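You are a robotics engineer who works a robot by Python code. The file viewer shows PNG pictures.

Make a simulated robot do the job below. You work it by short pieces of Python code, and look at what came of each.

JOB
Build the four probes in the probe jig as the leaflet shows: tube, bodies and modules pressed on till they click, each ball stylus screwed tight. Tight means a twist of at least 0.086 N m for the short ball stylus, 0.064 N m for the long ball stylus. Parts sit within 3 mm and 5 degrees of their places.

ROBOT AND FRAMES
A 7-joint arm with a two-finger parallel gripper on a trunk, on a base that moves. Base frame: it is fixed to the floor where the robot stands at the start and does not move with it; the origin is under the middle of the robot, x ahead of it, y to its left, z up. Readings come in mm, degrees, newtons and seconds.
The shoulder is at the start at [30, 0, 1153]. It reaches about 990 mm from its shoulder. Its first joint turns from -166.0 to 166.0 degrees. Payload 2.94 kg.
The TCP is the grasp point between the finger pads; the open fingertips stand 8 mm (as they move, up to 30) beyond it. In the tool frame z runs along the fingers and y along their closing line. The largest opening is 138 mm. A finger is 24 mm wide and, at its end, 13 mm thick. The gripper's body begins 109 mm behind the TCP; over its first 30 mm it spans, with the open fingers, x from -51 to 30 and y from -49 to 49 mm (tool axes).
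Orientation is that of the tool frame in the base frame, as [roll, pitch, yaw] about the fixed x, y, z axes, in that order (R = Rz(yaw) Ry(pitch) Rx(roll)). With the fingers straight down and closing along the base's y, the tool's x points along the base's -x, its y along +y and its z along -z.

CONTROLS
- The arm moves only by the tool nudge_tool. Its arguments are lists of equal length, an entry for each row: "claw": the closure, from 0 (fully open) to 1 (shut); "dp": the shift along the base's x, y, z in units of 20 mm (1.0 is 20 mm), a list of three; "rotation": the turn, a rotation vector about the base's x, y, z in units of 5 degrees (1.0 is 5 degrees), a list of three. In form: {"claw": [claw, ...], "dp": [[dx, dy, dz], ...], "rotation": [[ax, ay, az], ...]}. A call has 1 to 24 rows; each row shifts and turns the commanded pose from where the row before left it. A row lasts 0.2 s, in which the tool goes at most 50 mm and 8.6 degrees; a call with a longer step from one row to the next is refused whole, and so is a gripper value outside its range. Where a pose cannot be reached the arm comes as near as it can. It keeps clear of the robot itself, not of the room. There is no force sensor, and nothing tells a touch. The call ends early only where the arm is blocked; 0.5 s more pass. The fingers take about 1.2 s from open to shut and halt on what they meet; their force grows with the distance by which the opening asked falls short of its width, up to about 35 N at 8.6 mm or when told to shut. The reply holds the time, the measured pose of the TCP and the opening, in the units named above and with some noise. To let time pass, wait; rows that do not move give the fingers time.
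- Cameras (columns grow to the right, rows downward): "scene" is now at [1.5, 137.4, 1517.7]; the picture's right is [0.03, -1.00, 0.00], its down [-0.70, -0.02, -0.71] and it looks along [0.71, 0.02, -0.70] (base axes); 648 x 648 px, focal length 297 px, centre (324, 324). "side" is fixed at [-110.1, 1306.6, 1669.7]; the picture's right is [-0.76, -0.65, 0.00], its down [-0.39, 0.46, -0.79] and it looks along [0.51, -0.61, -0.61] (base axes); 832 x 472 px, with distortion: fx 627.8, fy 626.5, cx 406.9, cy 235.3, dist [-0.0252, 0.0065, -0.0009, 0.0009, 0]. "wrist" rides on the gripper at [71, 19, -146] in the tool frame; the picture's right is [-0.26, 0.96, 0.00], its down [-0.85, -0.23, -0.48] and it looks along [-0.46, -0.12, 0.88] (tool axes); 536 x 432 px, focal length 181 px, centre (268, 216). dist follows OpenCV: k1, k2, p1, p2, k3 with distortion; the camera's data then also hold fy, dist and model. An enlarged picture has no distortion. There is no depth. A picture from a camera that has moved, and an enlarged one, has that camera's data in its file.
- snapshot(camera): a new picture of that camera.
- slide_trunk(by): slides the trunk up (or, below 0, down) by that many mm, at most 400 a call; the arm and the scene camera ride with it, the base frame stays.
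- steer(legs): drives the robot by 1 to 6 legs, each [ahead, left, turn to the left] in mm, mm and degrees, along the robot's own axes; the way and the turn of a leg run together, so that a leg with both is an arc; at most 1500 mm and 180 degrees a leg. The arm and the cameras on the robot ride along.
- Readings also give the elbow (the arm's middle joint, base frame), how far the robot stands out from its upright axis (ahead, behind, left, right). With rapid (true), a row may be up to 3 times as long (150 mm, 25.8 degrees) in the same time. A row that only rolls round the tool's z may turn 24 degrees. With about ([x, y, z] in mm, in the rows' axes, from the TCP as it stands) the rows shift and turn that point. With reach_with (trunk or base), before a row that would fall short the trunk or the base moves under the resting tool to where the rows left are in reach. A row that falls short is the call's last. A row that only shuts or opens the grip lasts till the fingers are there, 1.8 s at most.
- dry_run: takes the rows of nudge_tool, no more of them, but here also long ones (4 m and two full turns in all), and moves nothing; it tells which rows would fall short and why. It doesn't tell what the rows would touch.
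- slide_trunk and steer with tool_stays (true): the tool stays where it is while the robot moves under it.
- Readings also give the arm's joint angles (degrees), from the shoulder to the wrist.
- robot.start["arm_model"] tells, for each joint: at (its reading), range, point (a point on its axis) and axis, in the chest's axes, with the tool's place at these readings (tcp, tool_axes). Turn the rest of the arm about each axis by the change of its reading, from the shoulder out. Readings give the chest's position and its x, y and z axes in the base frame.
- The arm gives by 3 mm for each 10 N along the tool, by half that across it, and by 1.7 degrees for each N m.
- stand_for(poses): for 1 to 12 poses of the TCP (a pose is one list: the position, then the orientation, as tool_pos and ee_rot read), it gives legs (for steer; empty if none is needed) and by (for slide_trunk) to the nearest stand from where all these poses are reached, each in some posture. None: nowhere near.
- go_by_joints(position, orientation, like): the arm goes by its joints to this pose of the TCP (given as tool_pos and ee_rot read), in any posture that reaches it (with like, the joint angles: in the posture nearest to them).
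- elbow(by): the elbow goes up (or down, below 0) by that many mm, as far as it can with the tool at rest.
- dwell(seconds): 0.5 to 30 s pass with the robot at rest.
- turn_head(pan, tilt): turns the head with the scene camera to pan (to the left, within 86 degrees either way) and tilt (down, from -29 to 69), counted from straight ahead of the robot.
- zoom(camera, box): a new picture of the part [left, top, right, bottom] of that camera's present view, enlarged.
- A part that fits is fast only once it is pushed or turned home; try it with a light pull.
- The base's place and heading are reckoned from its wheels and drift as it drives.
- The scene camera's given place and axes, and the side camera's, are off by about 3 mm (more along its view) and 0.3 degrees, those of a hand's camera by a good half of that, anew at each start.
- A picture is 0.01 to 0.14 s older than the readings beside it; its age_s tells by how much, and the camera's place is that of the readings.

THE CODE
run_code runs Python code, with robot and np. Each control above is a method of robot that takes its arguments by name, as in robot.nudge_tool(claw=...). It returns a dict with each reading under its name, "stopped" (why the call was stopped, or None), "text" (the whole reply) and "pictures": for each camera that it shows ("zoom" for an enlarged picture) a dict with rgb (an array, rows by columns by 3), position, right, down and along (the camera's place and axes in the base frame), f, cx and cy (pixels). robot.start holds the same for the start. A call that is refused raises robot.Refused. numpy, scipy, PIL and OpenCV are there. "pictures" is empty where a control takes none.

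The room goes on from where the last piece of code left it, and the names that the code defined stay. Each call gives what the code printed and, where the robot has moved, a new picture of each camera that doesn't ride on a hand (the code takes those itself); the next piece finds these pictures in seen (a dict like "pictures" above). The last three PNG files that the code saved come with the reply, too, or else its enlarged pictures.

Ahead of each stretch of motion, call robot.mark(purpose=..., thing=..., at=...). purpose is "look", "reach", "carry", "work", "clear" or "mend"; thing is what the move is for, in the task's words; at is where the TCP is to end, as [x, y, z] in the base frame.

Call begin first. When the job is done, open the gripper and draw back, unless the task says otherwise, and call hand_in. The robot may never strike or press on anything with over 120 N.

Request:
begin()

```text
The code runs in /workdir/runs/start0.
t: 0.0
tool_pos: [117.6, 332.1, 1179.5]
ee_rot: [179.3, 0.0, 180.0]
opening: 138.1
joint angles: [-100.4, -6.7, -23.0, 112.2, -2.7, 73.3, 78.3]
elbow: [47.5, -9.6, 1514.8]
trunk travel left (down, up): [-373.0, 80.0]
robot x, y, heading: [1.3, -0.2, 0.3]
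stands out: [283.0, 283.0, 426.0, 283.0]
chest position: [-0.0, -0.4, 1153.7]
chest axes: [[1.0, 0.0, 0.0], [0.0, 1.0, 0.0], [0.0, 0.0, 1.0]]
head pan, tilt: [1.7, 44.7]
at 0 s; pictures: scene, side
```

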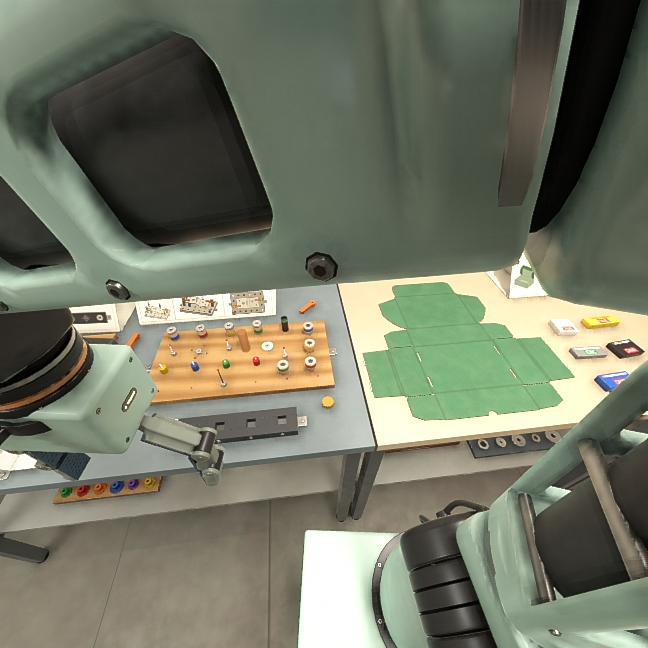

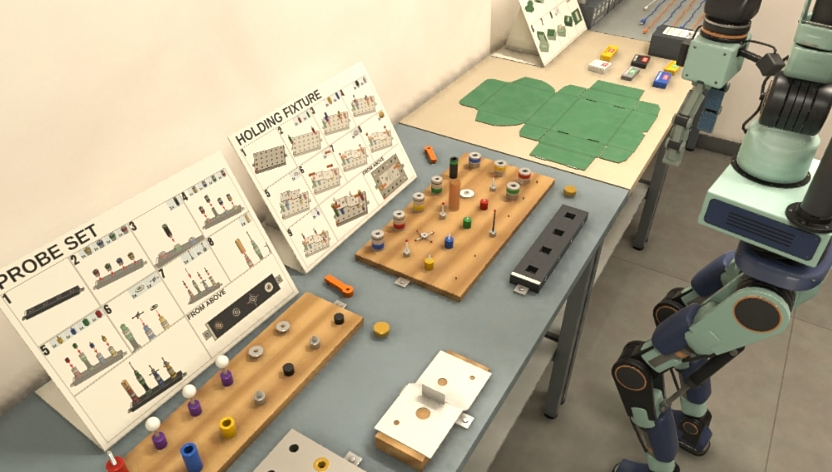

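```python
from PIL import Image
import cv2, json
print({k:v for k,v in robot.start.items() if k not in ('pictures','text')})
def save(p,name):
    Image.fromarray(p['rgb']).save(name)
def Z(cam,box,name):
    r=robot.zoom(camera=cam,box=box)
    p=r['pictures']['zoom']; save(p,name); 
    print(name,p['rgb'].shape,{k:v for k,v in p.items() if k!='rgb'})
    return p
a=Z('side',[0,140,310,450],'leaf.png')
b=Z('side',[340,130,600,310],'board.png')
c=Z('scene',[130,280,350,460],'sboard.png')
```

```text
{'stopped': None, 't': 0.0, 'tool_pos': [117.6, 332.1, 1179.5], 'ee_rot': [179.3, 0.0, 180.0], 'opening': 138.1, 'joint angles': [-100.4, -6.7, -23.0, 112.2, -2.7, 73.3, 78.3], 'elbow': [47.5, -9.6, 1514.8], 'trunk travel left (down, up)': [-373.0, 80.0], 'robot x, y, heading': [1.3, -0.2, 0.3], 'stands out': [283.0, 283.0, 426.0, 283.0], 'chest position': [-0.0, -0.4, 1153.7], 'chest axes': [[1.0, 0.0, 0.0], [0.0, 1.0, 0.0], [0.0, 0.0, 1.0]], 'head pan, tilt': [1.7, 44.7], 'arm_model': {'at': [-100.38, -6.71, -22.99, 112.21, -2.66, 73.27, 78.28], 'range': [[-164.0, 164.0], [-84.0, 118.0], [-147.0, 147.0], [2.0, 147.0], [-164.0, 164.0], [-115.0, 115.0], [-172.0, 172.0]], 'point': [[30.0, 0.0, -140.0], [30.0, 0.0, 0.0], [32.3, -12.4, 107.3], [45.1, -8.2, 361.2], [70.4, 106.1, 363.1], [116.9, 330.1, 297.5], [117.0, 331.0, 227.5]], 'axis': [[0.0, 0.0, -1.0], [-0.9836, -0.1801, 0.0], [0.021, -0.1148, 0.9932], [-0.9754, 0.2157, 0.0456], [0.1952, 0.9411, -0.2759], [-0.9791, 0.2034, 0.0009], [0.0016, 0.0124, -0.9999]], 'slides': [False, False, False, False, False, False, False], 'tcp': [117.3, 333.5, 25.5], 'tool_axes': [[-1.0, 0.0003, -0.0016], [0.0003, 0.9999, 0.0124], [0.0016, 0.0124, -0.9999]]}}
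leaf.png (474, 832, 3) {'position': array([-110.1, 1306.6, 1669.7]), 'right': array([-0.7628, -0.6467,  0.    ]), 'down': array([-0.3934,  0.464 , -0.7937]), 'along': array([ 0.5132, -0.6054, -0.6083]), 'f': 944.7, 'cx': 652.3, 'cy': 144.8, 'age_s': 0.081}
board.png (474, 832, 3) {'position': array([-110.1, 1306.6, 1669.7]), 'right': array([-0.7628, -0.6467,  0.    ]), 'down': array([-0.3934,  0.464 , -0.7937]), 'along': array([ 0.5132, -0.6054, -0.6083]), 'f': 1644.2, 'cx': 250.1, 'cy': 276.8, 'age_s': 0.081}
sboard.png (648, 648, 3) {'position': array([1.5000e+00, 1.3740e+02, 1.5177e+03]), 'right': array([ 0.0296, -0.9996,  0.    ]), 'down': array([-0.7036, -0.0208, -0.7103]), 'along': array([ 0.71  ,  0.021 , -0.7039]), 'f': 874.4, 'cx': 571.4, 'cy': 188.5, 'age_s': 0.036}
at 0 s; pictures: leaf.png, board.png, sboard.png
```

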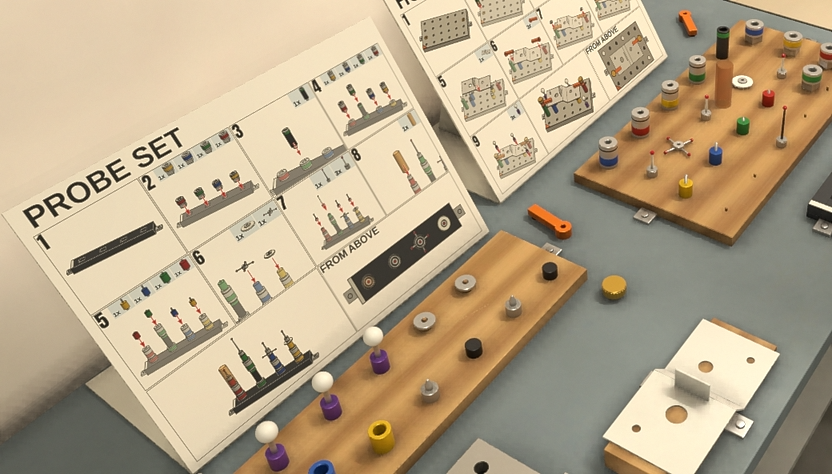

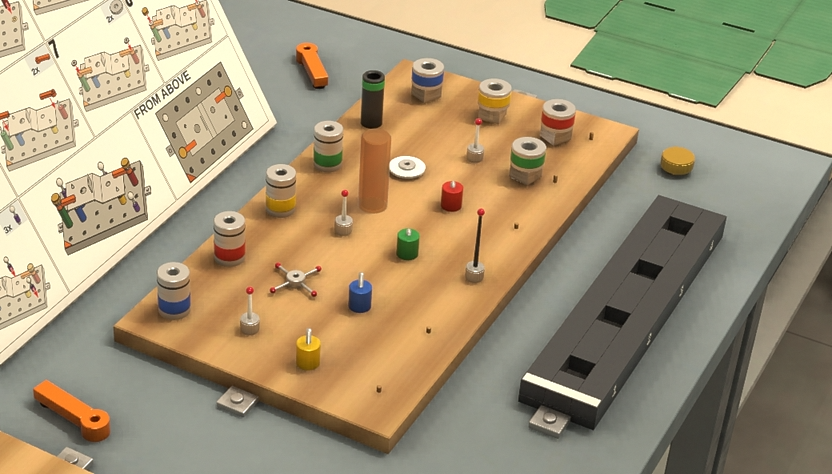

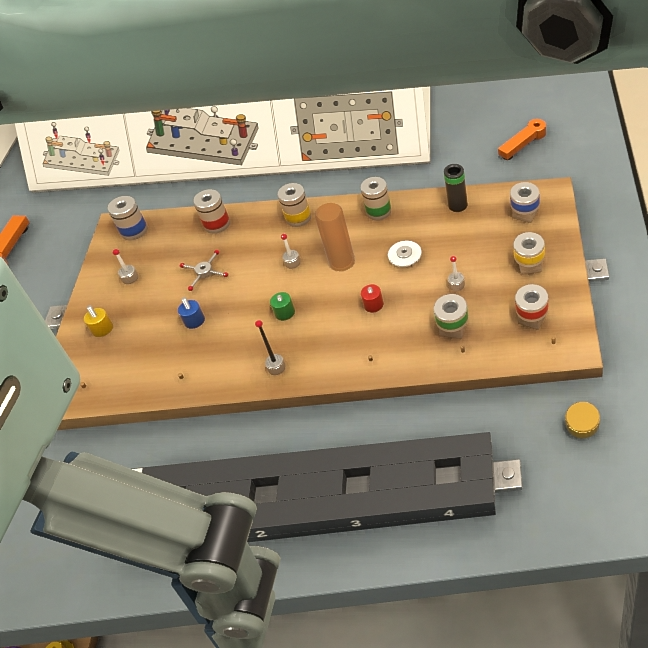

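```python
def ZZ(cam,cx,cy,w,name,h=None):
    if h is None: h = w*472/832 if cam=='side' else (w*432/536 if cam=='wrist' else w)
    return Z(cam,[cx-w/2,cy-h/2,cx+w/2,cy+h/2],name)
a=ZZ('side',120,257,139,'l1.png')
a=ZZ('side',195,215,139,'l2.png')
a=ZZ('side',100,345,139,'l3.png')
```

```text
l1.png (474, 832, 3) {'position': array([-110.1, 1306.6, 1669.7]), 'right': array([-0.7628, -0.6467,  0.    ]), 'down': array([-0.3934,  0.464 , -0.7937]), 'along': array([ 0.5132, -0.6054, -0.6083]), 'f': 3689.7, 'cx': 2114.7, 'cy': 106.9, 'age_s': 0.081}
l2.png (474, 832, 3) {'position': array([-110.1, 1306.6, 1669.7]), 'right': array([-0.7628, -0.6467,  0.    ]), 'down': array([-0.3934,  0.464 , -0.7937]), 'along': array([ 0.5132, -0.6054, -0.6083]), 'f': 3718.2, 'cx': 1676.7, 'cy': 357.2, 'age_s': 0.081}
l3.png (474, 832, 3) {'position': array([-110.1, 1306.6, 1669.7]), 'right': array([-0.7628, -0.6467,  0.    ]), 'down': array([-0.3934,  0.464 , -0.7937]), 'along': array([ 0.5132, -0.6054, -0.6083]), 'f': 3672.4, 'cx': 2227.7, 'cy': -413.1, 'age_s': 0.081}
at 0 s; pictures: l1.png, l2.png, l3.png
```

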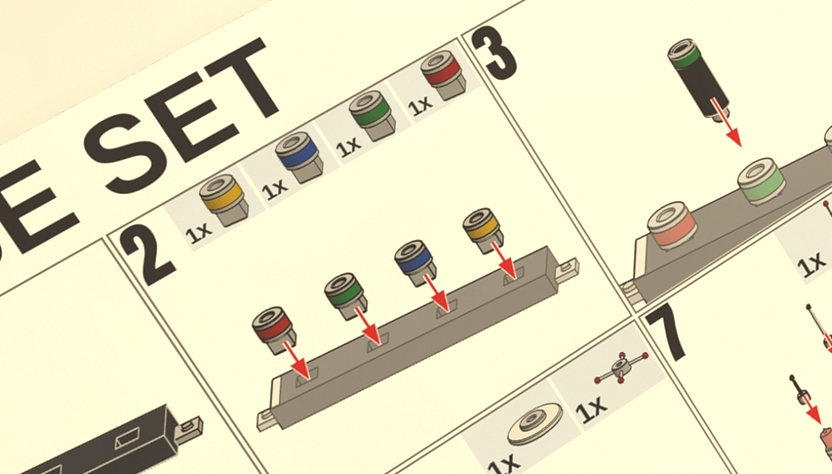

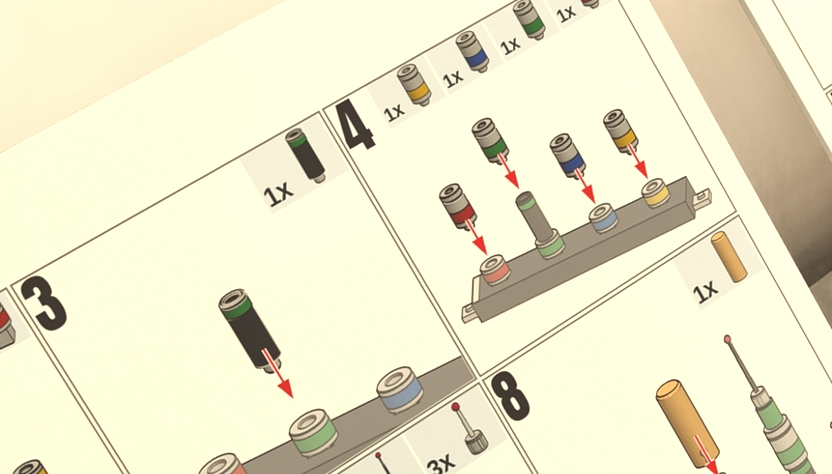

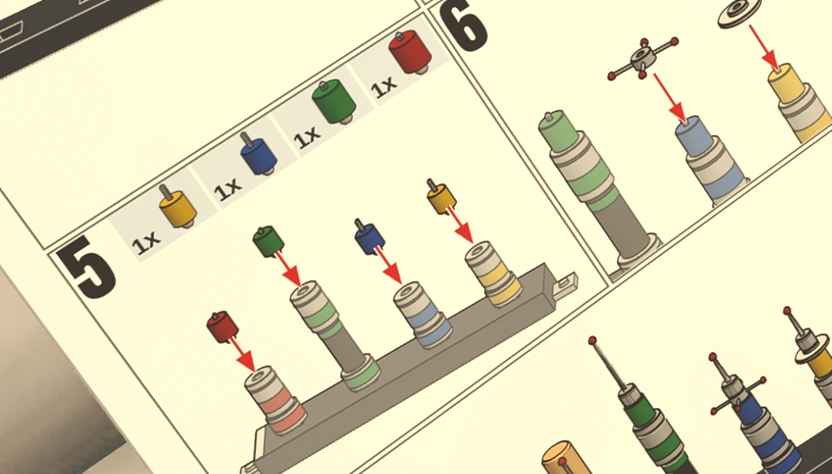

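```python
a=ZZ('side',175,305,139,'l4.png')
a=ZZ('side',235,275,139,'l5.png')
a=ZZ('side',160,385,139,'l6.png')
```

```text
l4.png (474, 832, 3) {'position': array([-110.1, 1306.6, 1669.7]), 'right': array([-0.7628, -0.6467,  0.    ]), 'down': array([-0.3934,  0.464 , -0.7937]), 'along': array([ 0.5132, -0.6054, -0.6083]), 'f': 3705.0, 'cx': 1792.8, 'cy': -178.6, 'age_s': 0.081}
l5.png (474, 832, 3) {'position': array([-110.1, 1306.6, 1669.7]), 'right': array([-0.7628, -0.6467,  0.    ]), 'down': array([-0.3934,  0.464 , -0.7937]), 'along': array([ 0.5132, -0.6054, -0.6083]), 'f': 3727.0, 'cx': 1440.7, 'cy': -1.1, 'age_s': 0.081}
l6.png (474, 832, 3) {'position': array([-110.1, 1306.6, 1669.7]), 'right': array([-0.7628, -0.6467,  0.    ]), 'down': array([-0.3934,  0.464 , -0.7937]), 'along': array([ 0.5132, -0.6054, -0.6083]), 'f': 3689.7, 'cx': 1878.5, 'cy': -652.1, 'age_s': 0.081}
at 0 s; pictures: l4.png, l5.png, l6.png
```

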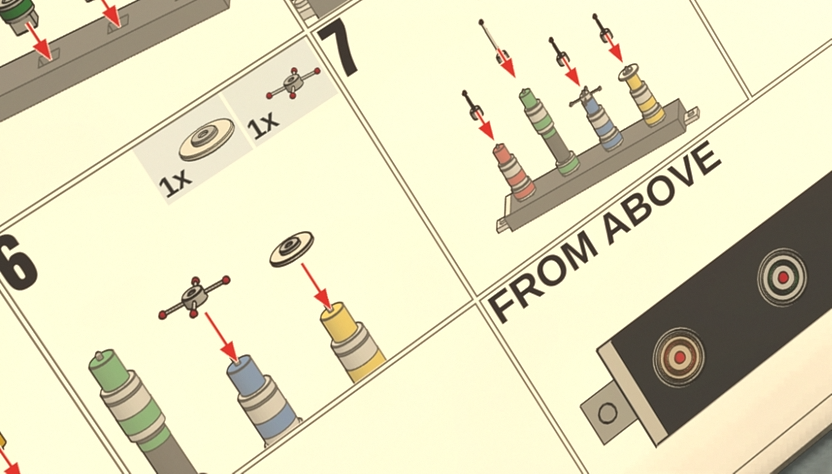

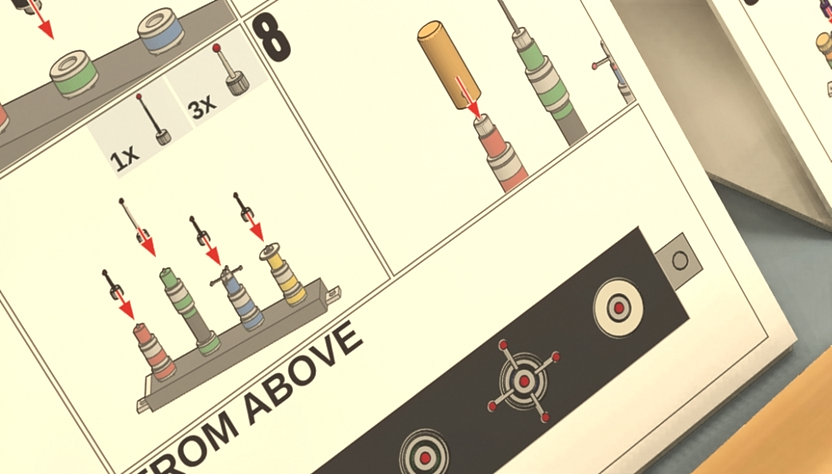

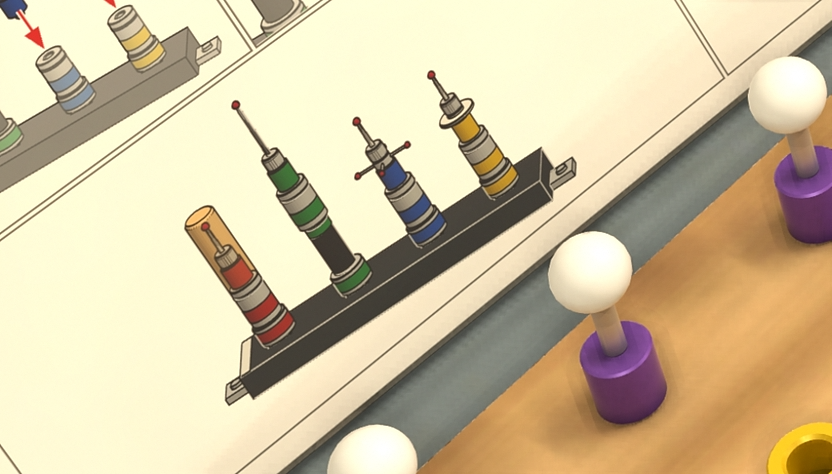

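```python
a=ZZ('side',490,185,139,'p1.png')
a=ZZ('side',425,235,139,'p2.png')
a=ZZ('side',550,250,170,'p3.png')
```

```text
p1.png (474, 832, 3) {'position': array([-110.1, 1306.6, 1669.7]), 'right': array([-0.7628, -0.6467,  0.    ]), 'down': array([-0.3934,  0.464 , -0.7937]), 'along': array([ 0.5132, -0.6054, -0.6083]), 'f': 3753.8, 'cx': -81.4, 'cy': 538.3, 'age_s': 0.081}
p2.png (474, 832, 3) {'position': array([-110.1, 1306.6, 1669.7]), 'right': array([-0.7628, -0.6467,  0.    ]), 'down': array([-0.3934,  0.464 , -0.7937]), 'along': array([ 0.5132, -0.6054, -0.6083]), 'f': 3756.0, 'cx': 307.7, 'cy': 238.5, 'age_s': 0.081}
p3.png (474, 832, 3) {'position': array([-110.1, 1306.6, 1669.7]), 'right': array([-0.7628, -0.6467,  0.    ]), 'down': array([-0.3934,  0.464 , -0.7937]), 'along': array([ 0.5132, -0.6054, -0.6083]), 'f': 3062.1, 'cx': -283.5, 'cy': 164.3, 'age_s': 0.081}
at 0 s; pictures: p1.png, p2.png, p3.png
```

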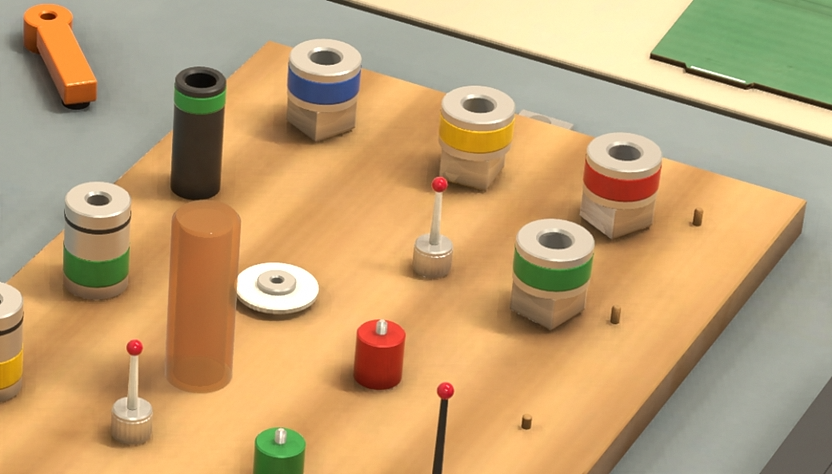

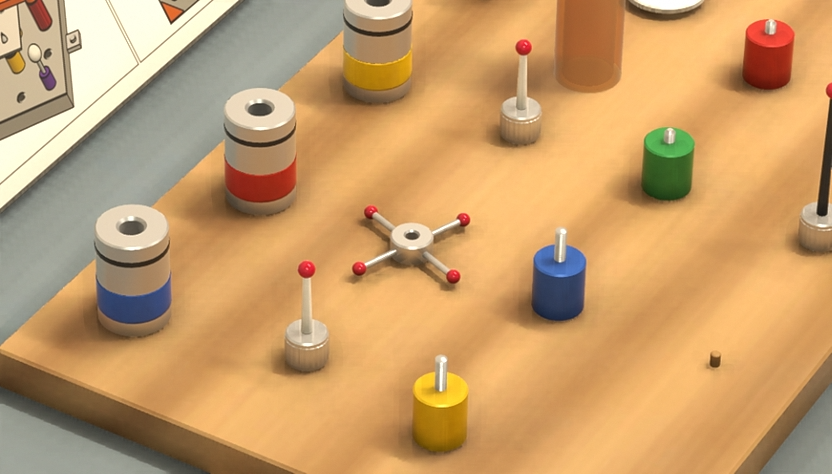

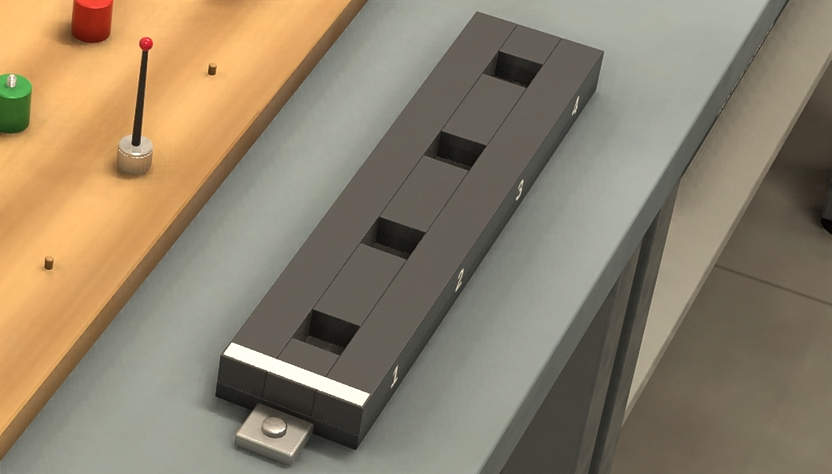

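```python
a=ZZ('scene',285,350,108,'q1.png')
a=ZZ('scene',200,355,108,'q2.png')
a=ZZ('scene',260,420,108,'q3.png')
```

```text
q1.png (648, 648, 3) {'position': array([1.5000e+00, 1.3740e+02, 1.5177e+03]), 'right': array([ 0.0296, -0.9996,  0.    ]), 'down': array([-0.7036, -0.0208, -0.7103]), 'along': array([ 0.71  ,  0.021 , -0.7039]), 'f': 1781.2, 'cx': 558.0, 'cy': 168.0, 'age_s': 0.036}
q2.png (648, 648, 3) {'position': array([1.5000e+00, 1.3740e+02, 1.5177e+03]), 'right': array([ 0.0296, -0.9996,  0.    ]), 'down': array([-0.7036, -0.0208, -0.7103]), 'along': array([ 0.71  ,  0.021 , -0.7039]), 'f': 1781.2, 'cx': 1068.0, 'cy': 138.0, 'age_s': 0.036}
q3.png (648, 648, 3) {'position': array([1.5000e+00, 1.3740e+02, 1.5177e+03]), 'right': array([ 0.0296, -0.9996,  0.    ]), 'down': array([-0.7036, -0.0208, -0.7103]), 'along': array([ 0.71  ,  0.021 , -0.7039]), 'f': 1781.2, 'cx': 708.0, 'cy': -252.0, 'age_s': 0.036}
at 0 s; pictures: q1.png, q2.png, q3.png
```

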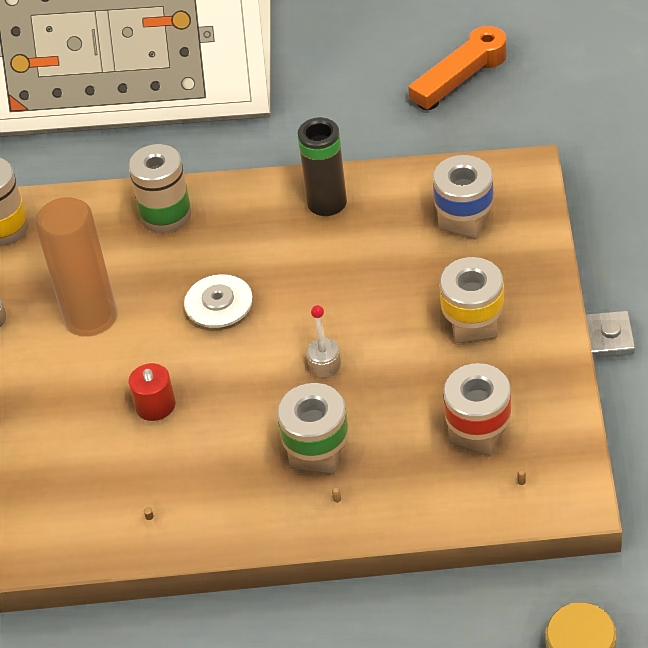

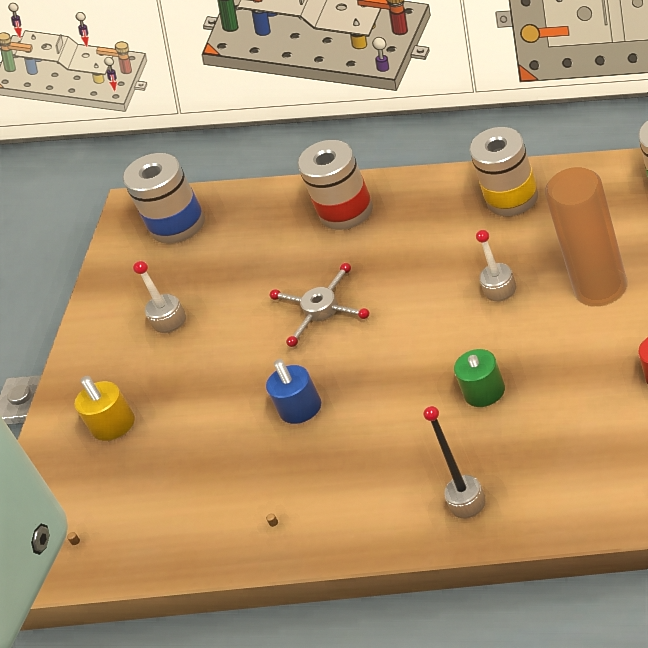

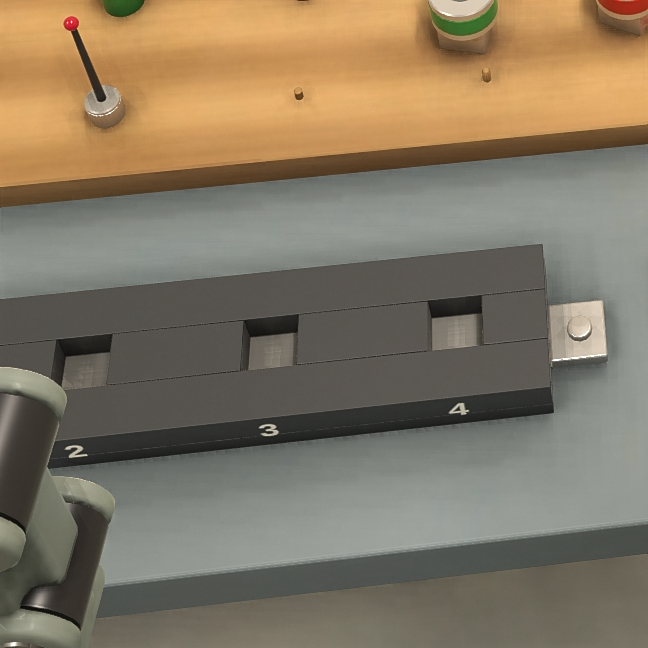

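```python
P={}
def Z(cam,box,name,show=True):
    r=robot.zoom(camera=cam,box=[float(b) for b in box])
    p=r['pictures']['zoom']; P[name]=p
    if show: save(p,name+'.png')
    return p
def ZZ(cam,cx,cy,w,name,h=None,show=True):
    if h is None: h = w*472/832 if cam=='side' else (w*432/536 if cam=='wrist' else w)
    return Z(cam,[cx-w/2,cy-h/2,cx+w/2,cy+h/2],name,show)
ZZ('side',490,185,139,'p1',show=False);ZZ('side',425,235,139,'p2',show=False);ZZ('side',550,250,170,'p3',show=False)
ZZ('scene',285,350,108,'q1',show=False);ZZ('scene',200,355,108,'q2',show=False);ZZ('scene',260,420,108,'q3',show=False)
def ray(p,u,v):
    d=np.array(p['along'])+(u-p['cx'])/p['f']*np.array(p['right'])+(v-p['cy'])/p['f']*np.array(p['down'])
    return np.array(p['position'],float),d/np.linalg.norm(d)
def proj(p,X):
    d=np.array(X,float)-p['position']
    z=d@p['along']
    return np.stack([p['cx']+p['f']*(d@p['right'])/z,p['cy']+p['f']*(d@p['down'])/z],-1)
def tri(*obs):
    A=np.zeros((3,3));b=np.zeros(3);rs=[]
    for n,u,v in obs:
        o,d=ray(P[n],u,v);M=np.eye(3)-np.outer(d,d);A+=M;b+=M@o;rs.append((o,M))
    X=np.linalg.solve(A,b)
    return X,[round(float(np.linalg.norm(M@(X-o))),2) for o,M in rs]
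def onz(n,u,v,z):
    o,d=ray(P[n] if isinstance(n,str) else n,u,v);return o+d*(z-o[2])/d[2]
np.set_printoptions(precision=2,suppress=True,linewidth=150)
OBS={
'shB':[('p1',324.5,57),('q1',463,175)],
'shY':[('p1',478,104),('q1',471.5,278)],
'shR':[('p1',625,151),('q1',477.5,388)],
'shG':[('p1',555,240),('q1',311.5,408)],
'tube':[('p1',200,79),('q1',319,130)],
'boG':[('p1',98,199),('q1',155,162)],
'cap':[('p1',206,219),('q1',65,218)],
'disc':[('p1',277,280),('q1',217,295)],
'stA':[('p1',439.5,184.5),('q1',317.5,311.5)],
'moR':[('p1',381,323),('q1',148,373)],
'stB':[('p2',523.5,47.5),('q2',482.5,236)],
'stC':[('p2',307,269.5),('q2',140.5,267.5)],
'stL':[('p1',445.5,390.5),('q2',431.5,413.5)],
'boB':[('p2',132,226),('q2',153,172)],
'boR':[('p2',260,108),('q2',325.5,158)],
'star':[('p2',412,235.5),('q2',317,298.5)],
'sb1':[('p2',371,212),('q2',346,268)],
'sb2':[('p2',464,219.5),('q2',364,313.5)],
'sb3':[('p2',454,276.5),('q2',292,341.5)],
'sb4':[('p2',359,269),('q2',275,294.5)],
'moB':[('p2',560.5,231),('q2',279.5,365)],
'moY':[('p2',441,358),('q2',87,381)],
'moG':[('p2',670,131),('q2',473,358)],
'bc1':[('p1',806,202),('q1',621,533)],
'bc2':[('p1',272,42),('q1',557,146)],
'bc3':[('p2',1,350),('q2',110,189)],
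'jc1':[('p3',477,12),('q3',542.5,244.5)],
'jc2':[('p3',604,51),('q3',551.5,386.5)],
'p4a':[('p3',499,51),('q3',481,295)],
'p4b':[('p3',543,65),('q3',482,345)],
'p4c':[('p3',527,88),('q3',428,351)],
'p4d':[('p3',483,73),('q3',428,301)],
'p3a':[('p3',443,130),('q3',299,314)],
'p2a':[('p3',380,216),('q3',112,334)],
}
for k,o in OBS.items():
    X,e=tri(*o);print(k,X,e)
```

```text
shB [612.69 201.59 907.18] [1.11, 1.11]
shY [545.18 193.11 907.84] [0.92, 0.92]
shR [481.9  186.44 908.05] [1.24, 1.24]
shG [468.71 256.88 907.94] [0.95, 0.95]
tube [623.67 271.49 924.52] [0.82, 0.82]
boG [611.23 350.77 912.87] [0.93, 0.93]
cap [545.04 373.78 942.46] [1.09, 1.09]
disc [552.43 314.78 883.57] [0.88, 0.88]
stA [518.55 260.05 913.33] [1.11, 1.11]
moR [492.99 333.42 899.29] [1.35, 1.35]
stB [540.1  420.76 913.95] [0.76, 0.76]
stC [515.54 568.49 914.83] [0.48, 0.48]
stL [421.9  403.85 940.02] [0.92, 0.92]
boB [575.8  587.24 913.8 ] [0.57, 0.57]
boR [587.48 508.74 913.8 ] [0.61, 0.61]
star [525.3  500.98 884.41] [0.65, 0.65]
sb1 [547.77 495.76 880.44] [0.76, 0.76]
sb2 [520.17 478.44 880.7 ] [0.74, 0.74]
sb3 [502.68 506.01 880.9 ] [0.72, 0.72]
sb4 [530.23 523.52 880.7 ] [0.68, 0.68]
moB [469.15 491.55 907.98] [1.27, 1.27]
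moY [457.36 570.29 908.78] [1.1, 1.1]
moG [481.04 412.47 900.29] [1.02, 1.02]
bc1 [433.08 123.29 874.04] [1.7, 1.7]
bc2 [668.35 157.6  874.1 ] [1.0, 1.0]
bc3 [597.21 630.76 877.28] [0.17, 0.17]
jc1 [364.  213.8 881.2] [1.55, 1.55]
jc2 [305.49 204.81 881.53] [1.7, 1.7]
p4a [341.12 235.46 881.92] [1.45, 1.45]
p4b [320.8  232.62 882.  ] [1.64, 1.64]
p4c [317.77 252.74 882.06] [1.64, 1.64]
p4d [337.91 255.57 882.34] [1.56, 1.56]
p3a [330.47 304.19 882.73] [1.21, 1.21]
p2a [320.27 373.7  882.91] [1.34, 1.34]
at 0 s; pictures: 020_zoom.png, 021_zoom.png, 022_zoom.png
```

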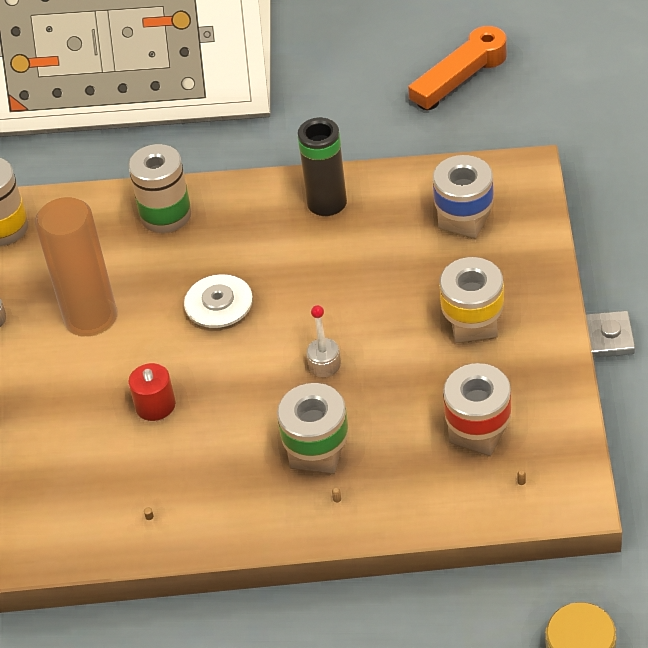

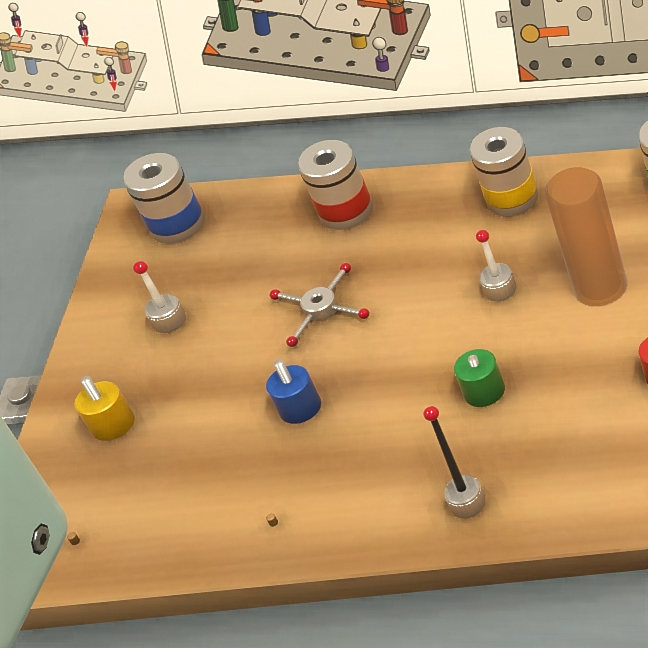

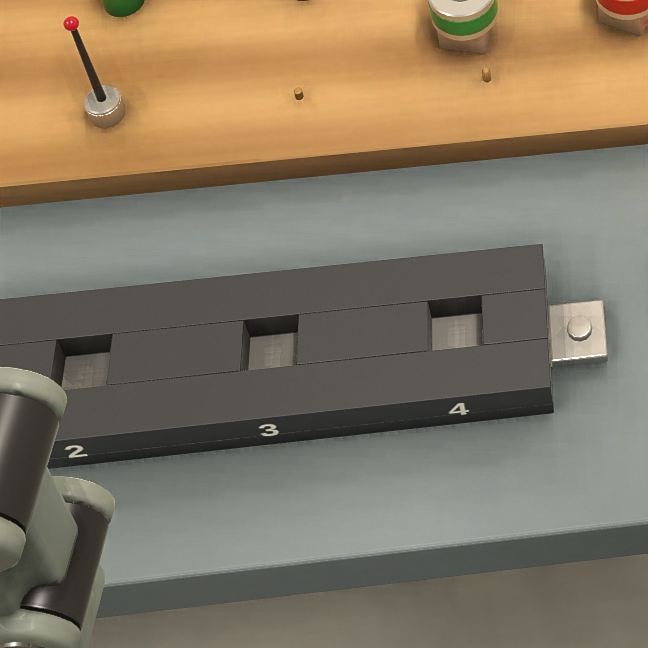

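```python
r=robot.snapshot(camera='wrist'); p=r['pictures']['wrist']; P['w0']=p; save(p,'w0.png')
print({k:v for k,v in p.items() if k!='rgb'}); print(r['text'])
ZZ('side',700,100,300,'g1')
ZZ('scene',130,410,240,'g2')
rs=[robot.snapshot(camera='wrist') for i in range(8)]
for r in rs: print(r['t'],r['tool_pos'],r['ee_rot'],r['opening'],r['joint angles'],r['pictures']['wrist']['position'],r['pictures']['wrist']['along'])
poses=[[576,587,900,180,0,188],[613,201,900,180,0,188],[624,271,920,180,0,188],[298,452,900,180,0,188],[329,244,900,180,0,188],[308,382,1100,180,0,188],[457,570,900,180,0,188]]
print(robot.stand_for(poses=poses))
```

```text
{'position': array([  47.5,  350.6, 1323.8]), 'right': array([0.26, 0.96, 0.01]), 'down': array([ 0.85, -0.24,  0.47]), 'along': array([ 0.46, -0.11, -0.88]), 'f': 181.3, 'cx': 268.0, 'cy': 216.0, 'age_s': 0.025}
taken
Traceback (most recent call last):
  File "code7", line 4, in <module>
    ZZ('side',700,100,300,'g1')
    ~~^^^^^^^^^^^^^^^^^^^^^^^^^
  File "code6", line 10, in ZZ
    return Z(cam,[cx-w/2,cy-h/2,cx+w/2,cy+h/2],name,show)
  File "code6", line 4, in Z
    r=robot.zoom(camera=cam,box=[float(b) for b in box])
Refused: 850.0 is not a number from 0 to 832
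at 0 s; pictures: w0.png
```

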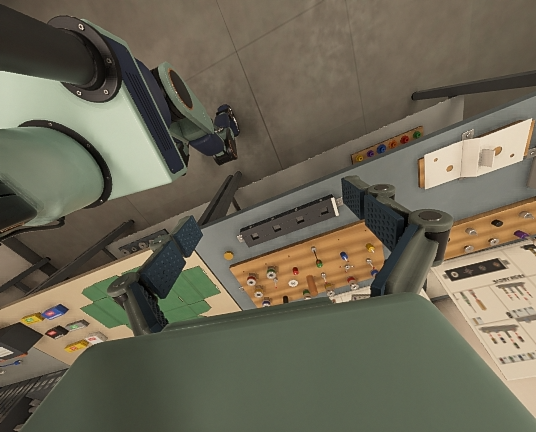

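```python
np.set_printoptions(precision=4,suppress=True,linewidth=150)
print(P['w0']['right'],P['w0']['along'])
ZZ('side',680,100,300,'g1')
ZZ('scene',130,410,240,'g2')
p=ZZ('wrist',300,250,180,'w1');print({k:v for k,v in p.items() if k!='rgb'})
rs=[robot.snapshot(camera='wrist') for i in range(4)]
for r in rs: print({k:v for k,v in r.items() if k!='pictures'},r['pictures']['wrist']['position'],r['pictures']['wrist']['along'])
poses=[[576,587,900,180,0,188],[613,201,900,180,0,188],[624,271,920,180,0,188],[298,452,900,180,0,188],[329,244,900,180,0,188],[308,382,1100,180,0,188],[457,570,900,180,0,188]]
print(robot.stand_for(poses=poses))
```

```text
[0.2638 0.9645 0.013 ] [ 0.4602 -0.114  -0.8804]
{'position': array([  47.5,  350.6, 1323.8]), 'right': array([0.2638, 0.9645, 0.013 ]), 'down': array([ 0.8477, -0.2382,  0.4739]), 'along': array([ 0.4602, -0.114 , -0.8804]), 'f': 539.8, 'cx': 172.7, 'cy': 114.8, 'age_s': 0.025}
{'stopped': None, 'text': 'taken', 'taken': ''} [  47.5  350.6 1323.8] [ 0.4602 -0.114  -0.8804]
{'stopped': None, 'text': 'taken', 'taken': ''} [  47.5  350.6 1323.8] [ 0.4602 -0.114  -0.8804]
{'stopped': None, 'text': 'taken', 'taken': ''} [  47.5  350.6 1323.8] [ 0.4602 -0.114  -0.8804]
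{'stopped': None, 'text': 'taken', 'taken': ''} [  47.5  350.6 1323.8] [ 0.4602 -0.114  -0.8804]
{'stopped': None, 'text': 'legs: [[0.0, 300.0, 0.0]]\nby: 0.0', 'legs': [[0.0, 300.0, 0.0]], 'by': 0.0, 'pictures': {}}
at 0 s; pictures: scene, side, g1.png, g2.png, w1.png
```

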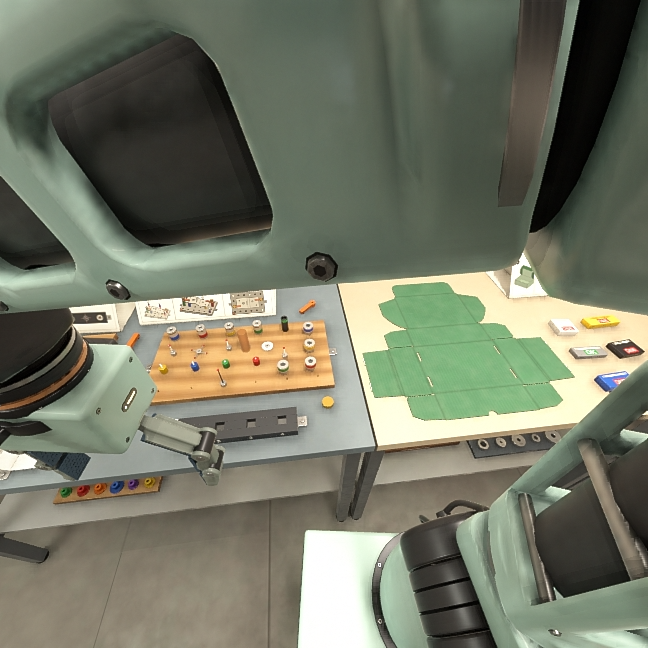

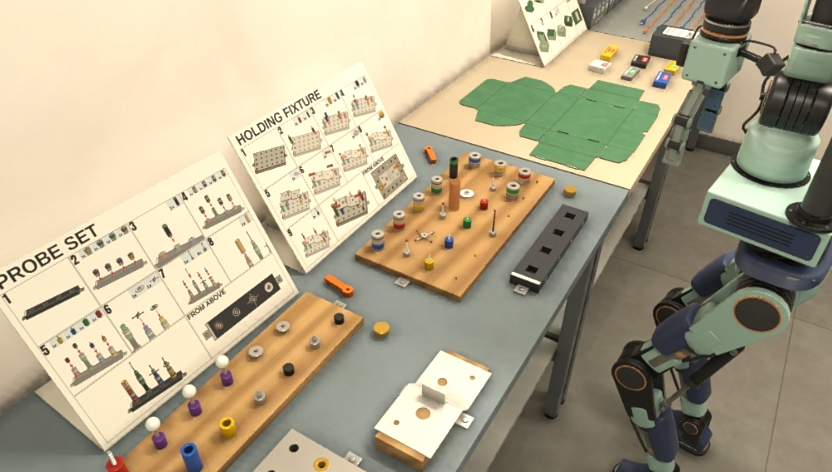

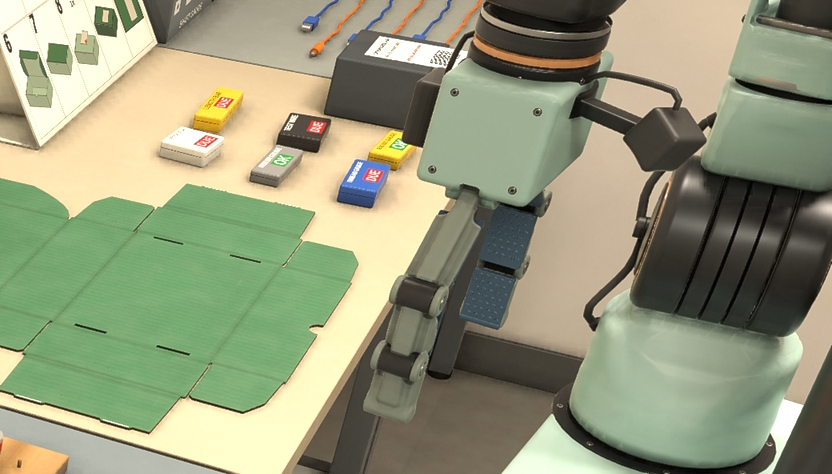

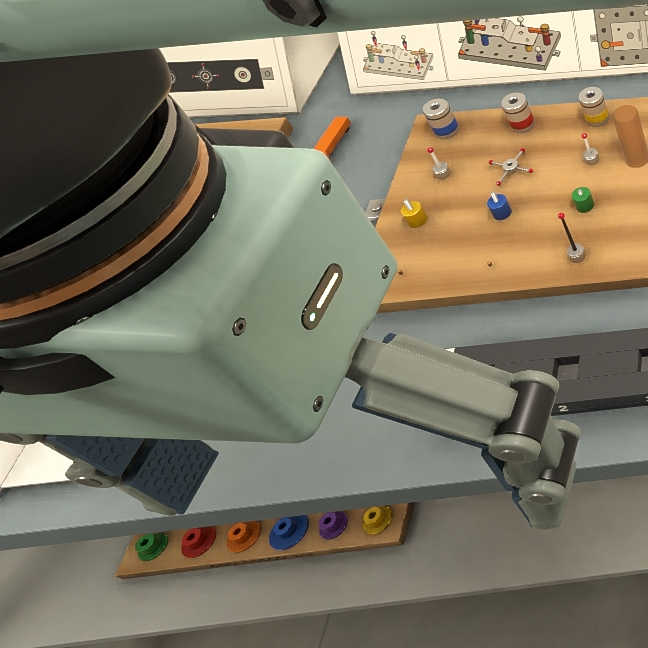

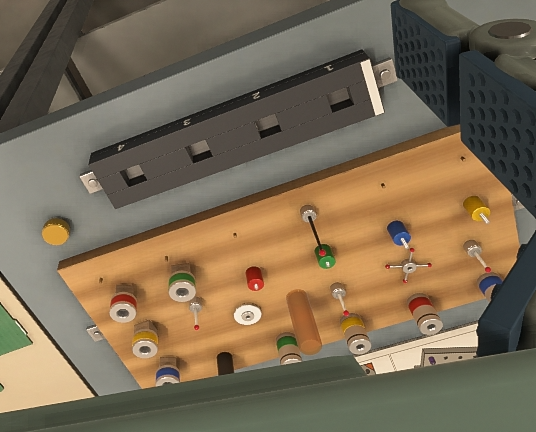

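```python
np.set_printoptions(precision=2,suppress=True,linewidth=150)
P['s0']=seen['scene'];P['d0']=seen['side']
print({k:v for k,v in P['d0'].items() if k!='rgb'})
for u,v in [(0,488),(373,446),(200,464)]: print('edge',onz('s0',u,v,858))
for u,v in [(45,557),(342,520),(357,519)]: print('foot',onz('s0',u,v,0))
for u,v in [(305,531),(395,533),(298,640)]: print('chest',onz('s0',u,v,960))
for u,v in [(138,324),(276,315)]: print('leaflet',onz('s0',u,v,860))
for u,v in [(414,97),(465,97),(530,80)]: print('foot w',onz('w0',u,v,0))
ZZ('side',640,340,380,'g3')
ZZ('scene',190,520,250,'g4')
```

```text
{'position': array([-110.1, 1306.6, 1669.7]), 'right': array([-0.76, -0.65,  0.  ]), 'down': array([-0.39,  0.46, -0.79]), 'along': array([ 0.51, -0.61, -0.61]), 'f': 627.8, 'cx': 406.9, 'cy': 235.3, 'fy': 626.5, 'dist': array([-0.03,  0.01, -0.  ,  0.  ,  0.  ]), 'model': 'radial', 'age_s': 0.081}
edge [175.44 799.57 858.  ]
edge [283.57  36.36 858.  ]
edge [233.84 409.62 858.  ]
foot [ 157.94 1273.29    0.  ]
foot [321.54  68.38   0.  ]
foot [327.2    2.85   0.  ]
chest [102.68 170.17 960.  ]
chest [104.24  29.61 960.  ]
chest [-14.34 170.41 960.  ]
leaflet [647.57 742.14 860.  ]
leaflet [701.78 314.01 860.  ]
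foot w [ 177.79 1268.7     0.  ]
foot w [ 261.63 1576.62    0.  ]
foot w [ 271.05 1936.96    0.  ]
at 0 s; pictures: g3.png, g4.png
```

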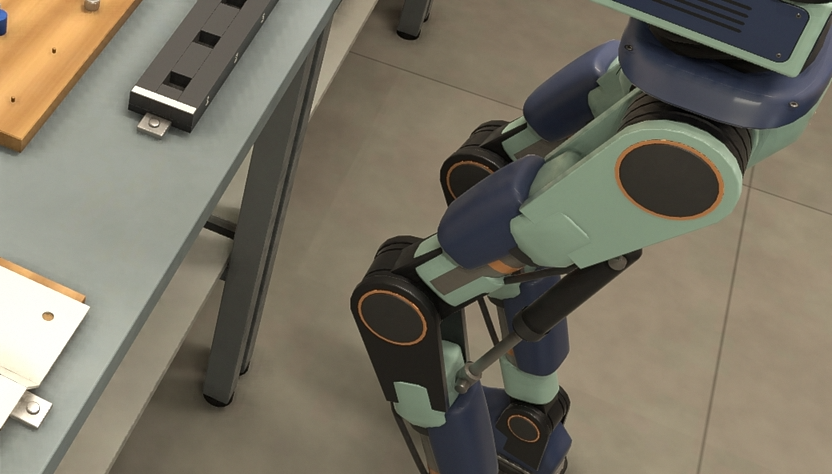

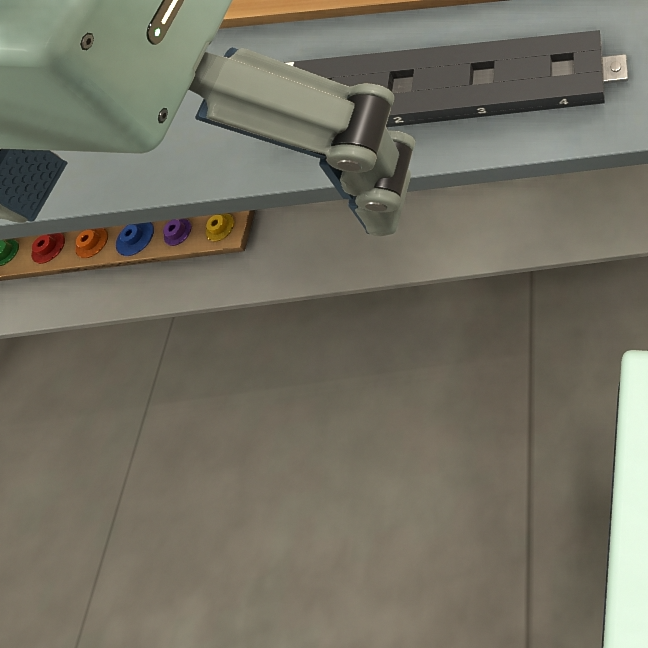

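```python
from scipy.spatial.transform import Rotation as Rot
LOG=[]
def rd(r): 
    return {k:v for k,v in r.items() if k not in('pictures','text')}
robot.mark(purpose='reach',thing='red shank (stand in front of the probe jig)',at=[63,692,1180])
r=robot.steer(legs=[[-55,360,0]])
print(r['text']); print(r['pictures'].keys()); last=r
```

```text
t: 4.7
tool_pos: [61.3, 693.7, 1179.3]
ee_rot: [179.4, 0.2, 179.8]
opening: 138.1
joint angles: [-111.7, -7.4, -33.1, 112.1, -4.2, 73.5, 80.0]
elbow: [-3.2, 349.5, 1516.0]
trunk travel left (down, up): [-373.0, 81.0]
robot x, y, heading: [-56.1, 360.9, -0.3]
stands out: [283.0, 283.0, 425.0, 283.0]
chest position: [-56.3, 359.1, 1152.2]
chest axes: [[1.0, -0.0028, 0.0001], [0.0028, 1.0, 0.0003], [-0.0001, -0.0003, 1.0]]
head pan, tilt: [1.7, 44.7]
dict_keys([])
at 5 s; pictures: scene, side
```

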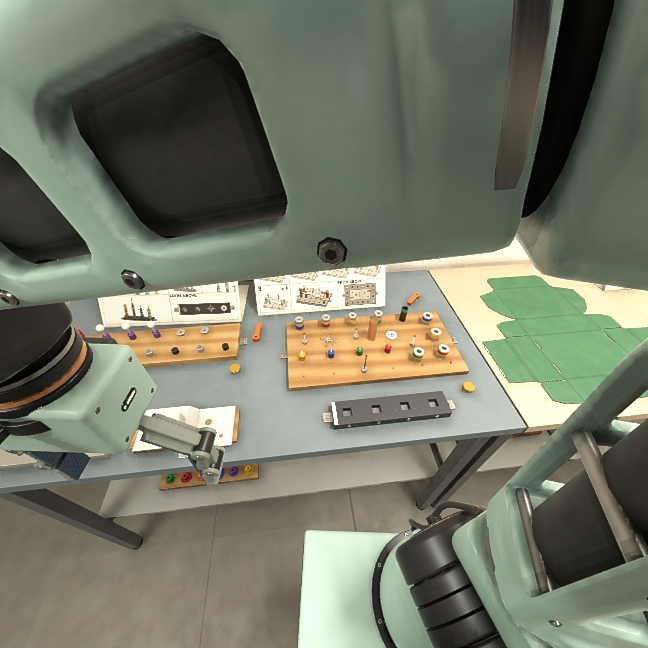

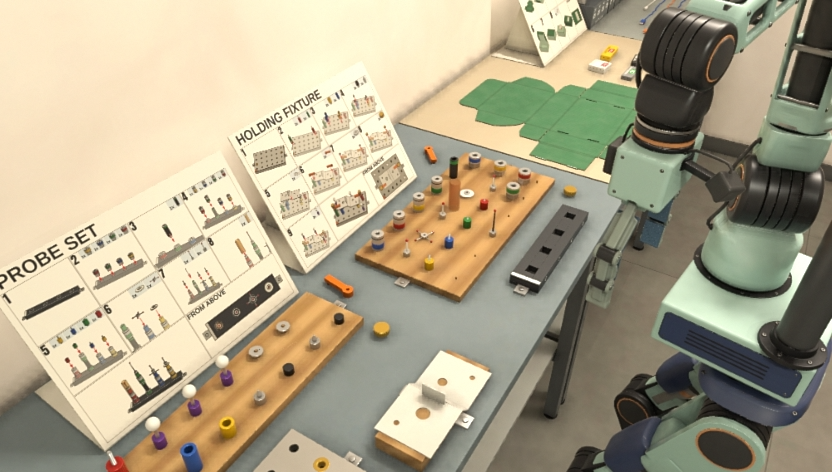

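```python
P['s1']=seen['scene']
ZZ('scene',415,340,108,'r1');ZZ('scene',330,345,108,'r2');ZZ('scene',390,405,140,'r3')
r=robot.snapshot(camera='wrist');P['w2']=r['pictures']['wrist']
for n in ['r1','r2','r3']: print({k:v for k,v in P[n].items() if k!='rgb'})
```

```text
{'position': array([ -55.1,  496.4, 1517.3]), 'right': array([ 0.03, -1.  , -0.  ]), 'down': array([-0.7 , -0.02, -0.71]), 'along': array([ 0.71,  0.02, -0.7 ]), 'f': 1781.2, 'cx': -222.0, 'cy': 228.0, 'age_s': 0.027}
{'position': array([ -55.1,  496.4, 1517.3]), 'right': array([ 0.03, -1.  , -0.  ]), 'down': array([-0.7 , -0.02, -0.71]), 'along': array([ 0.71,  0.02, -0.7 ]), 'f': 1781.2, 'cx': 288.0, 'cy': 198.0, 'age_s': 0.027}
{'position': array([ -55.1,  496.4, 1517.3]), 'right': array([ 0.03, -1.  , -0.  ]), 'down': array([-0.7 , -0.02, -0.71]), 'along': array([ 0.71,  0.02, -0.7 ]), 'f': 1374.0, 'cx': 18.5, 'cy': -50.9, 'age_s': 0.027}
at 5 s; pictures: r1.png, r2.png, r3.png
```

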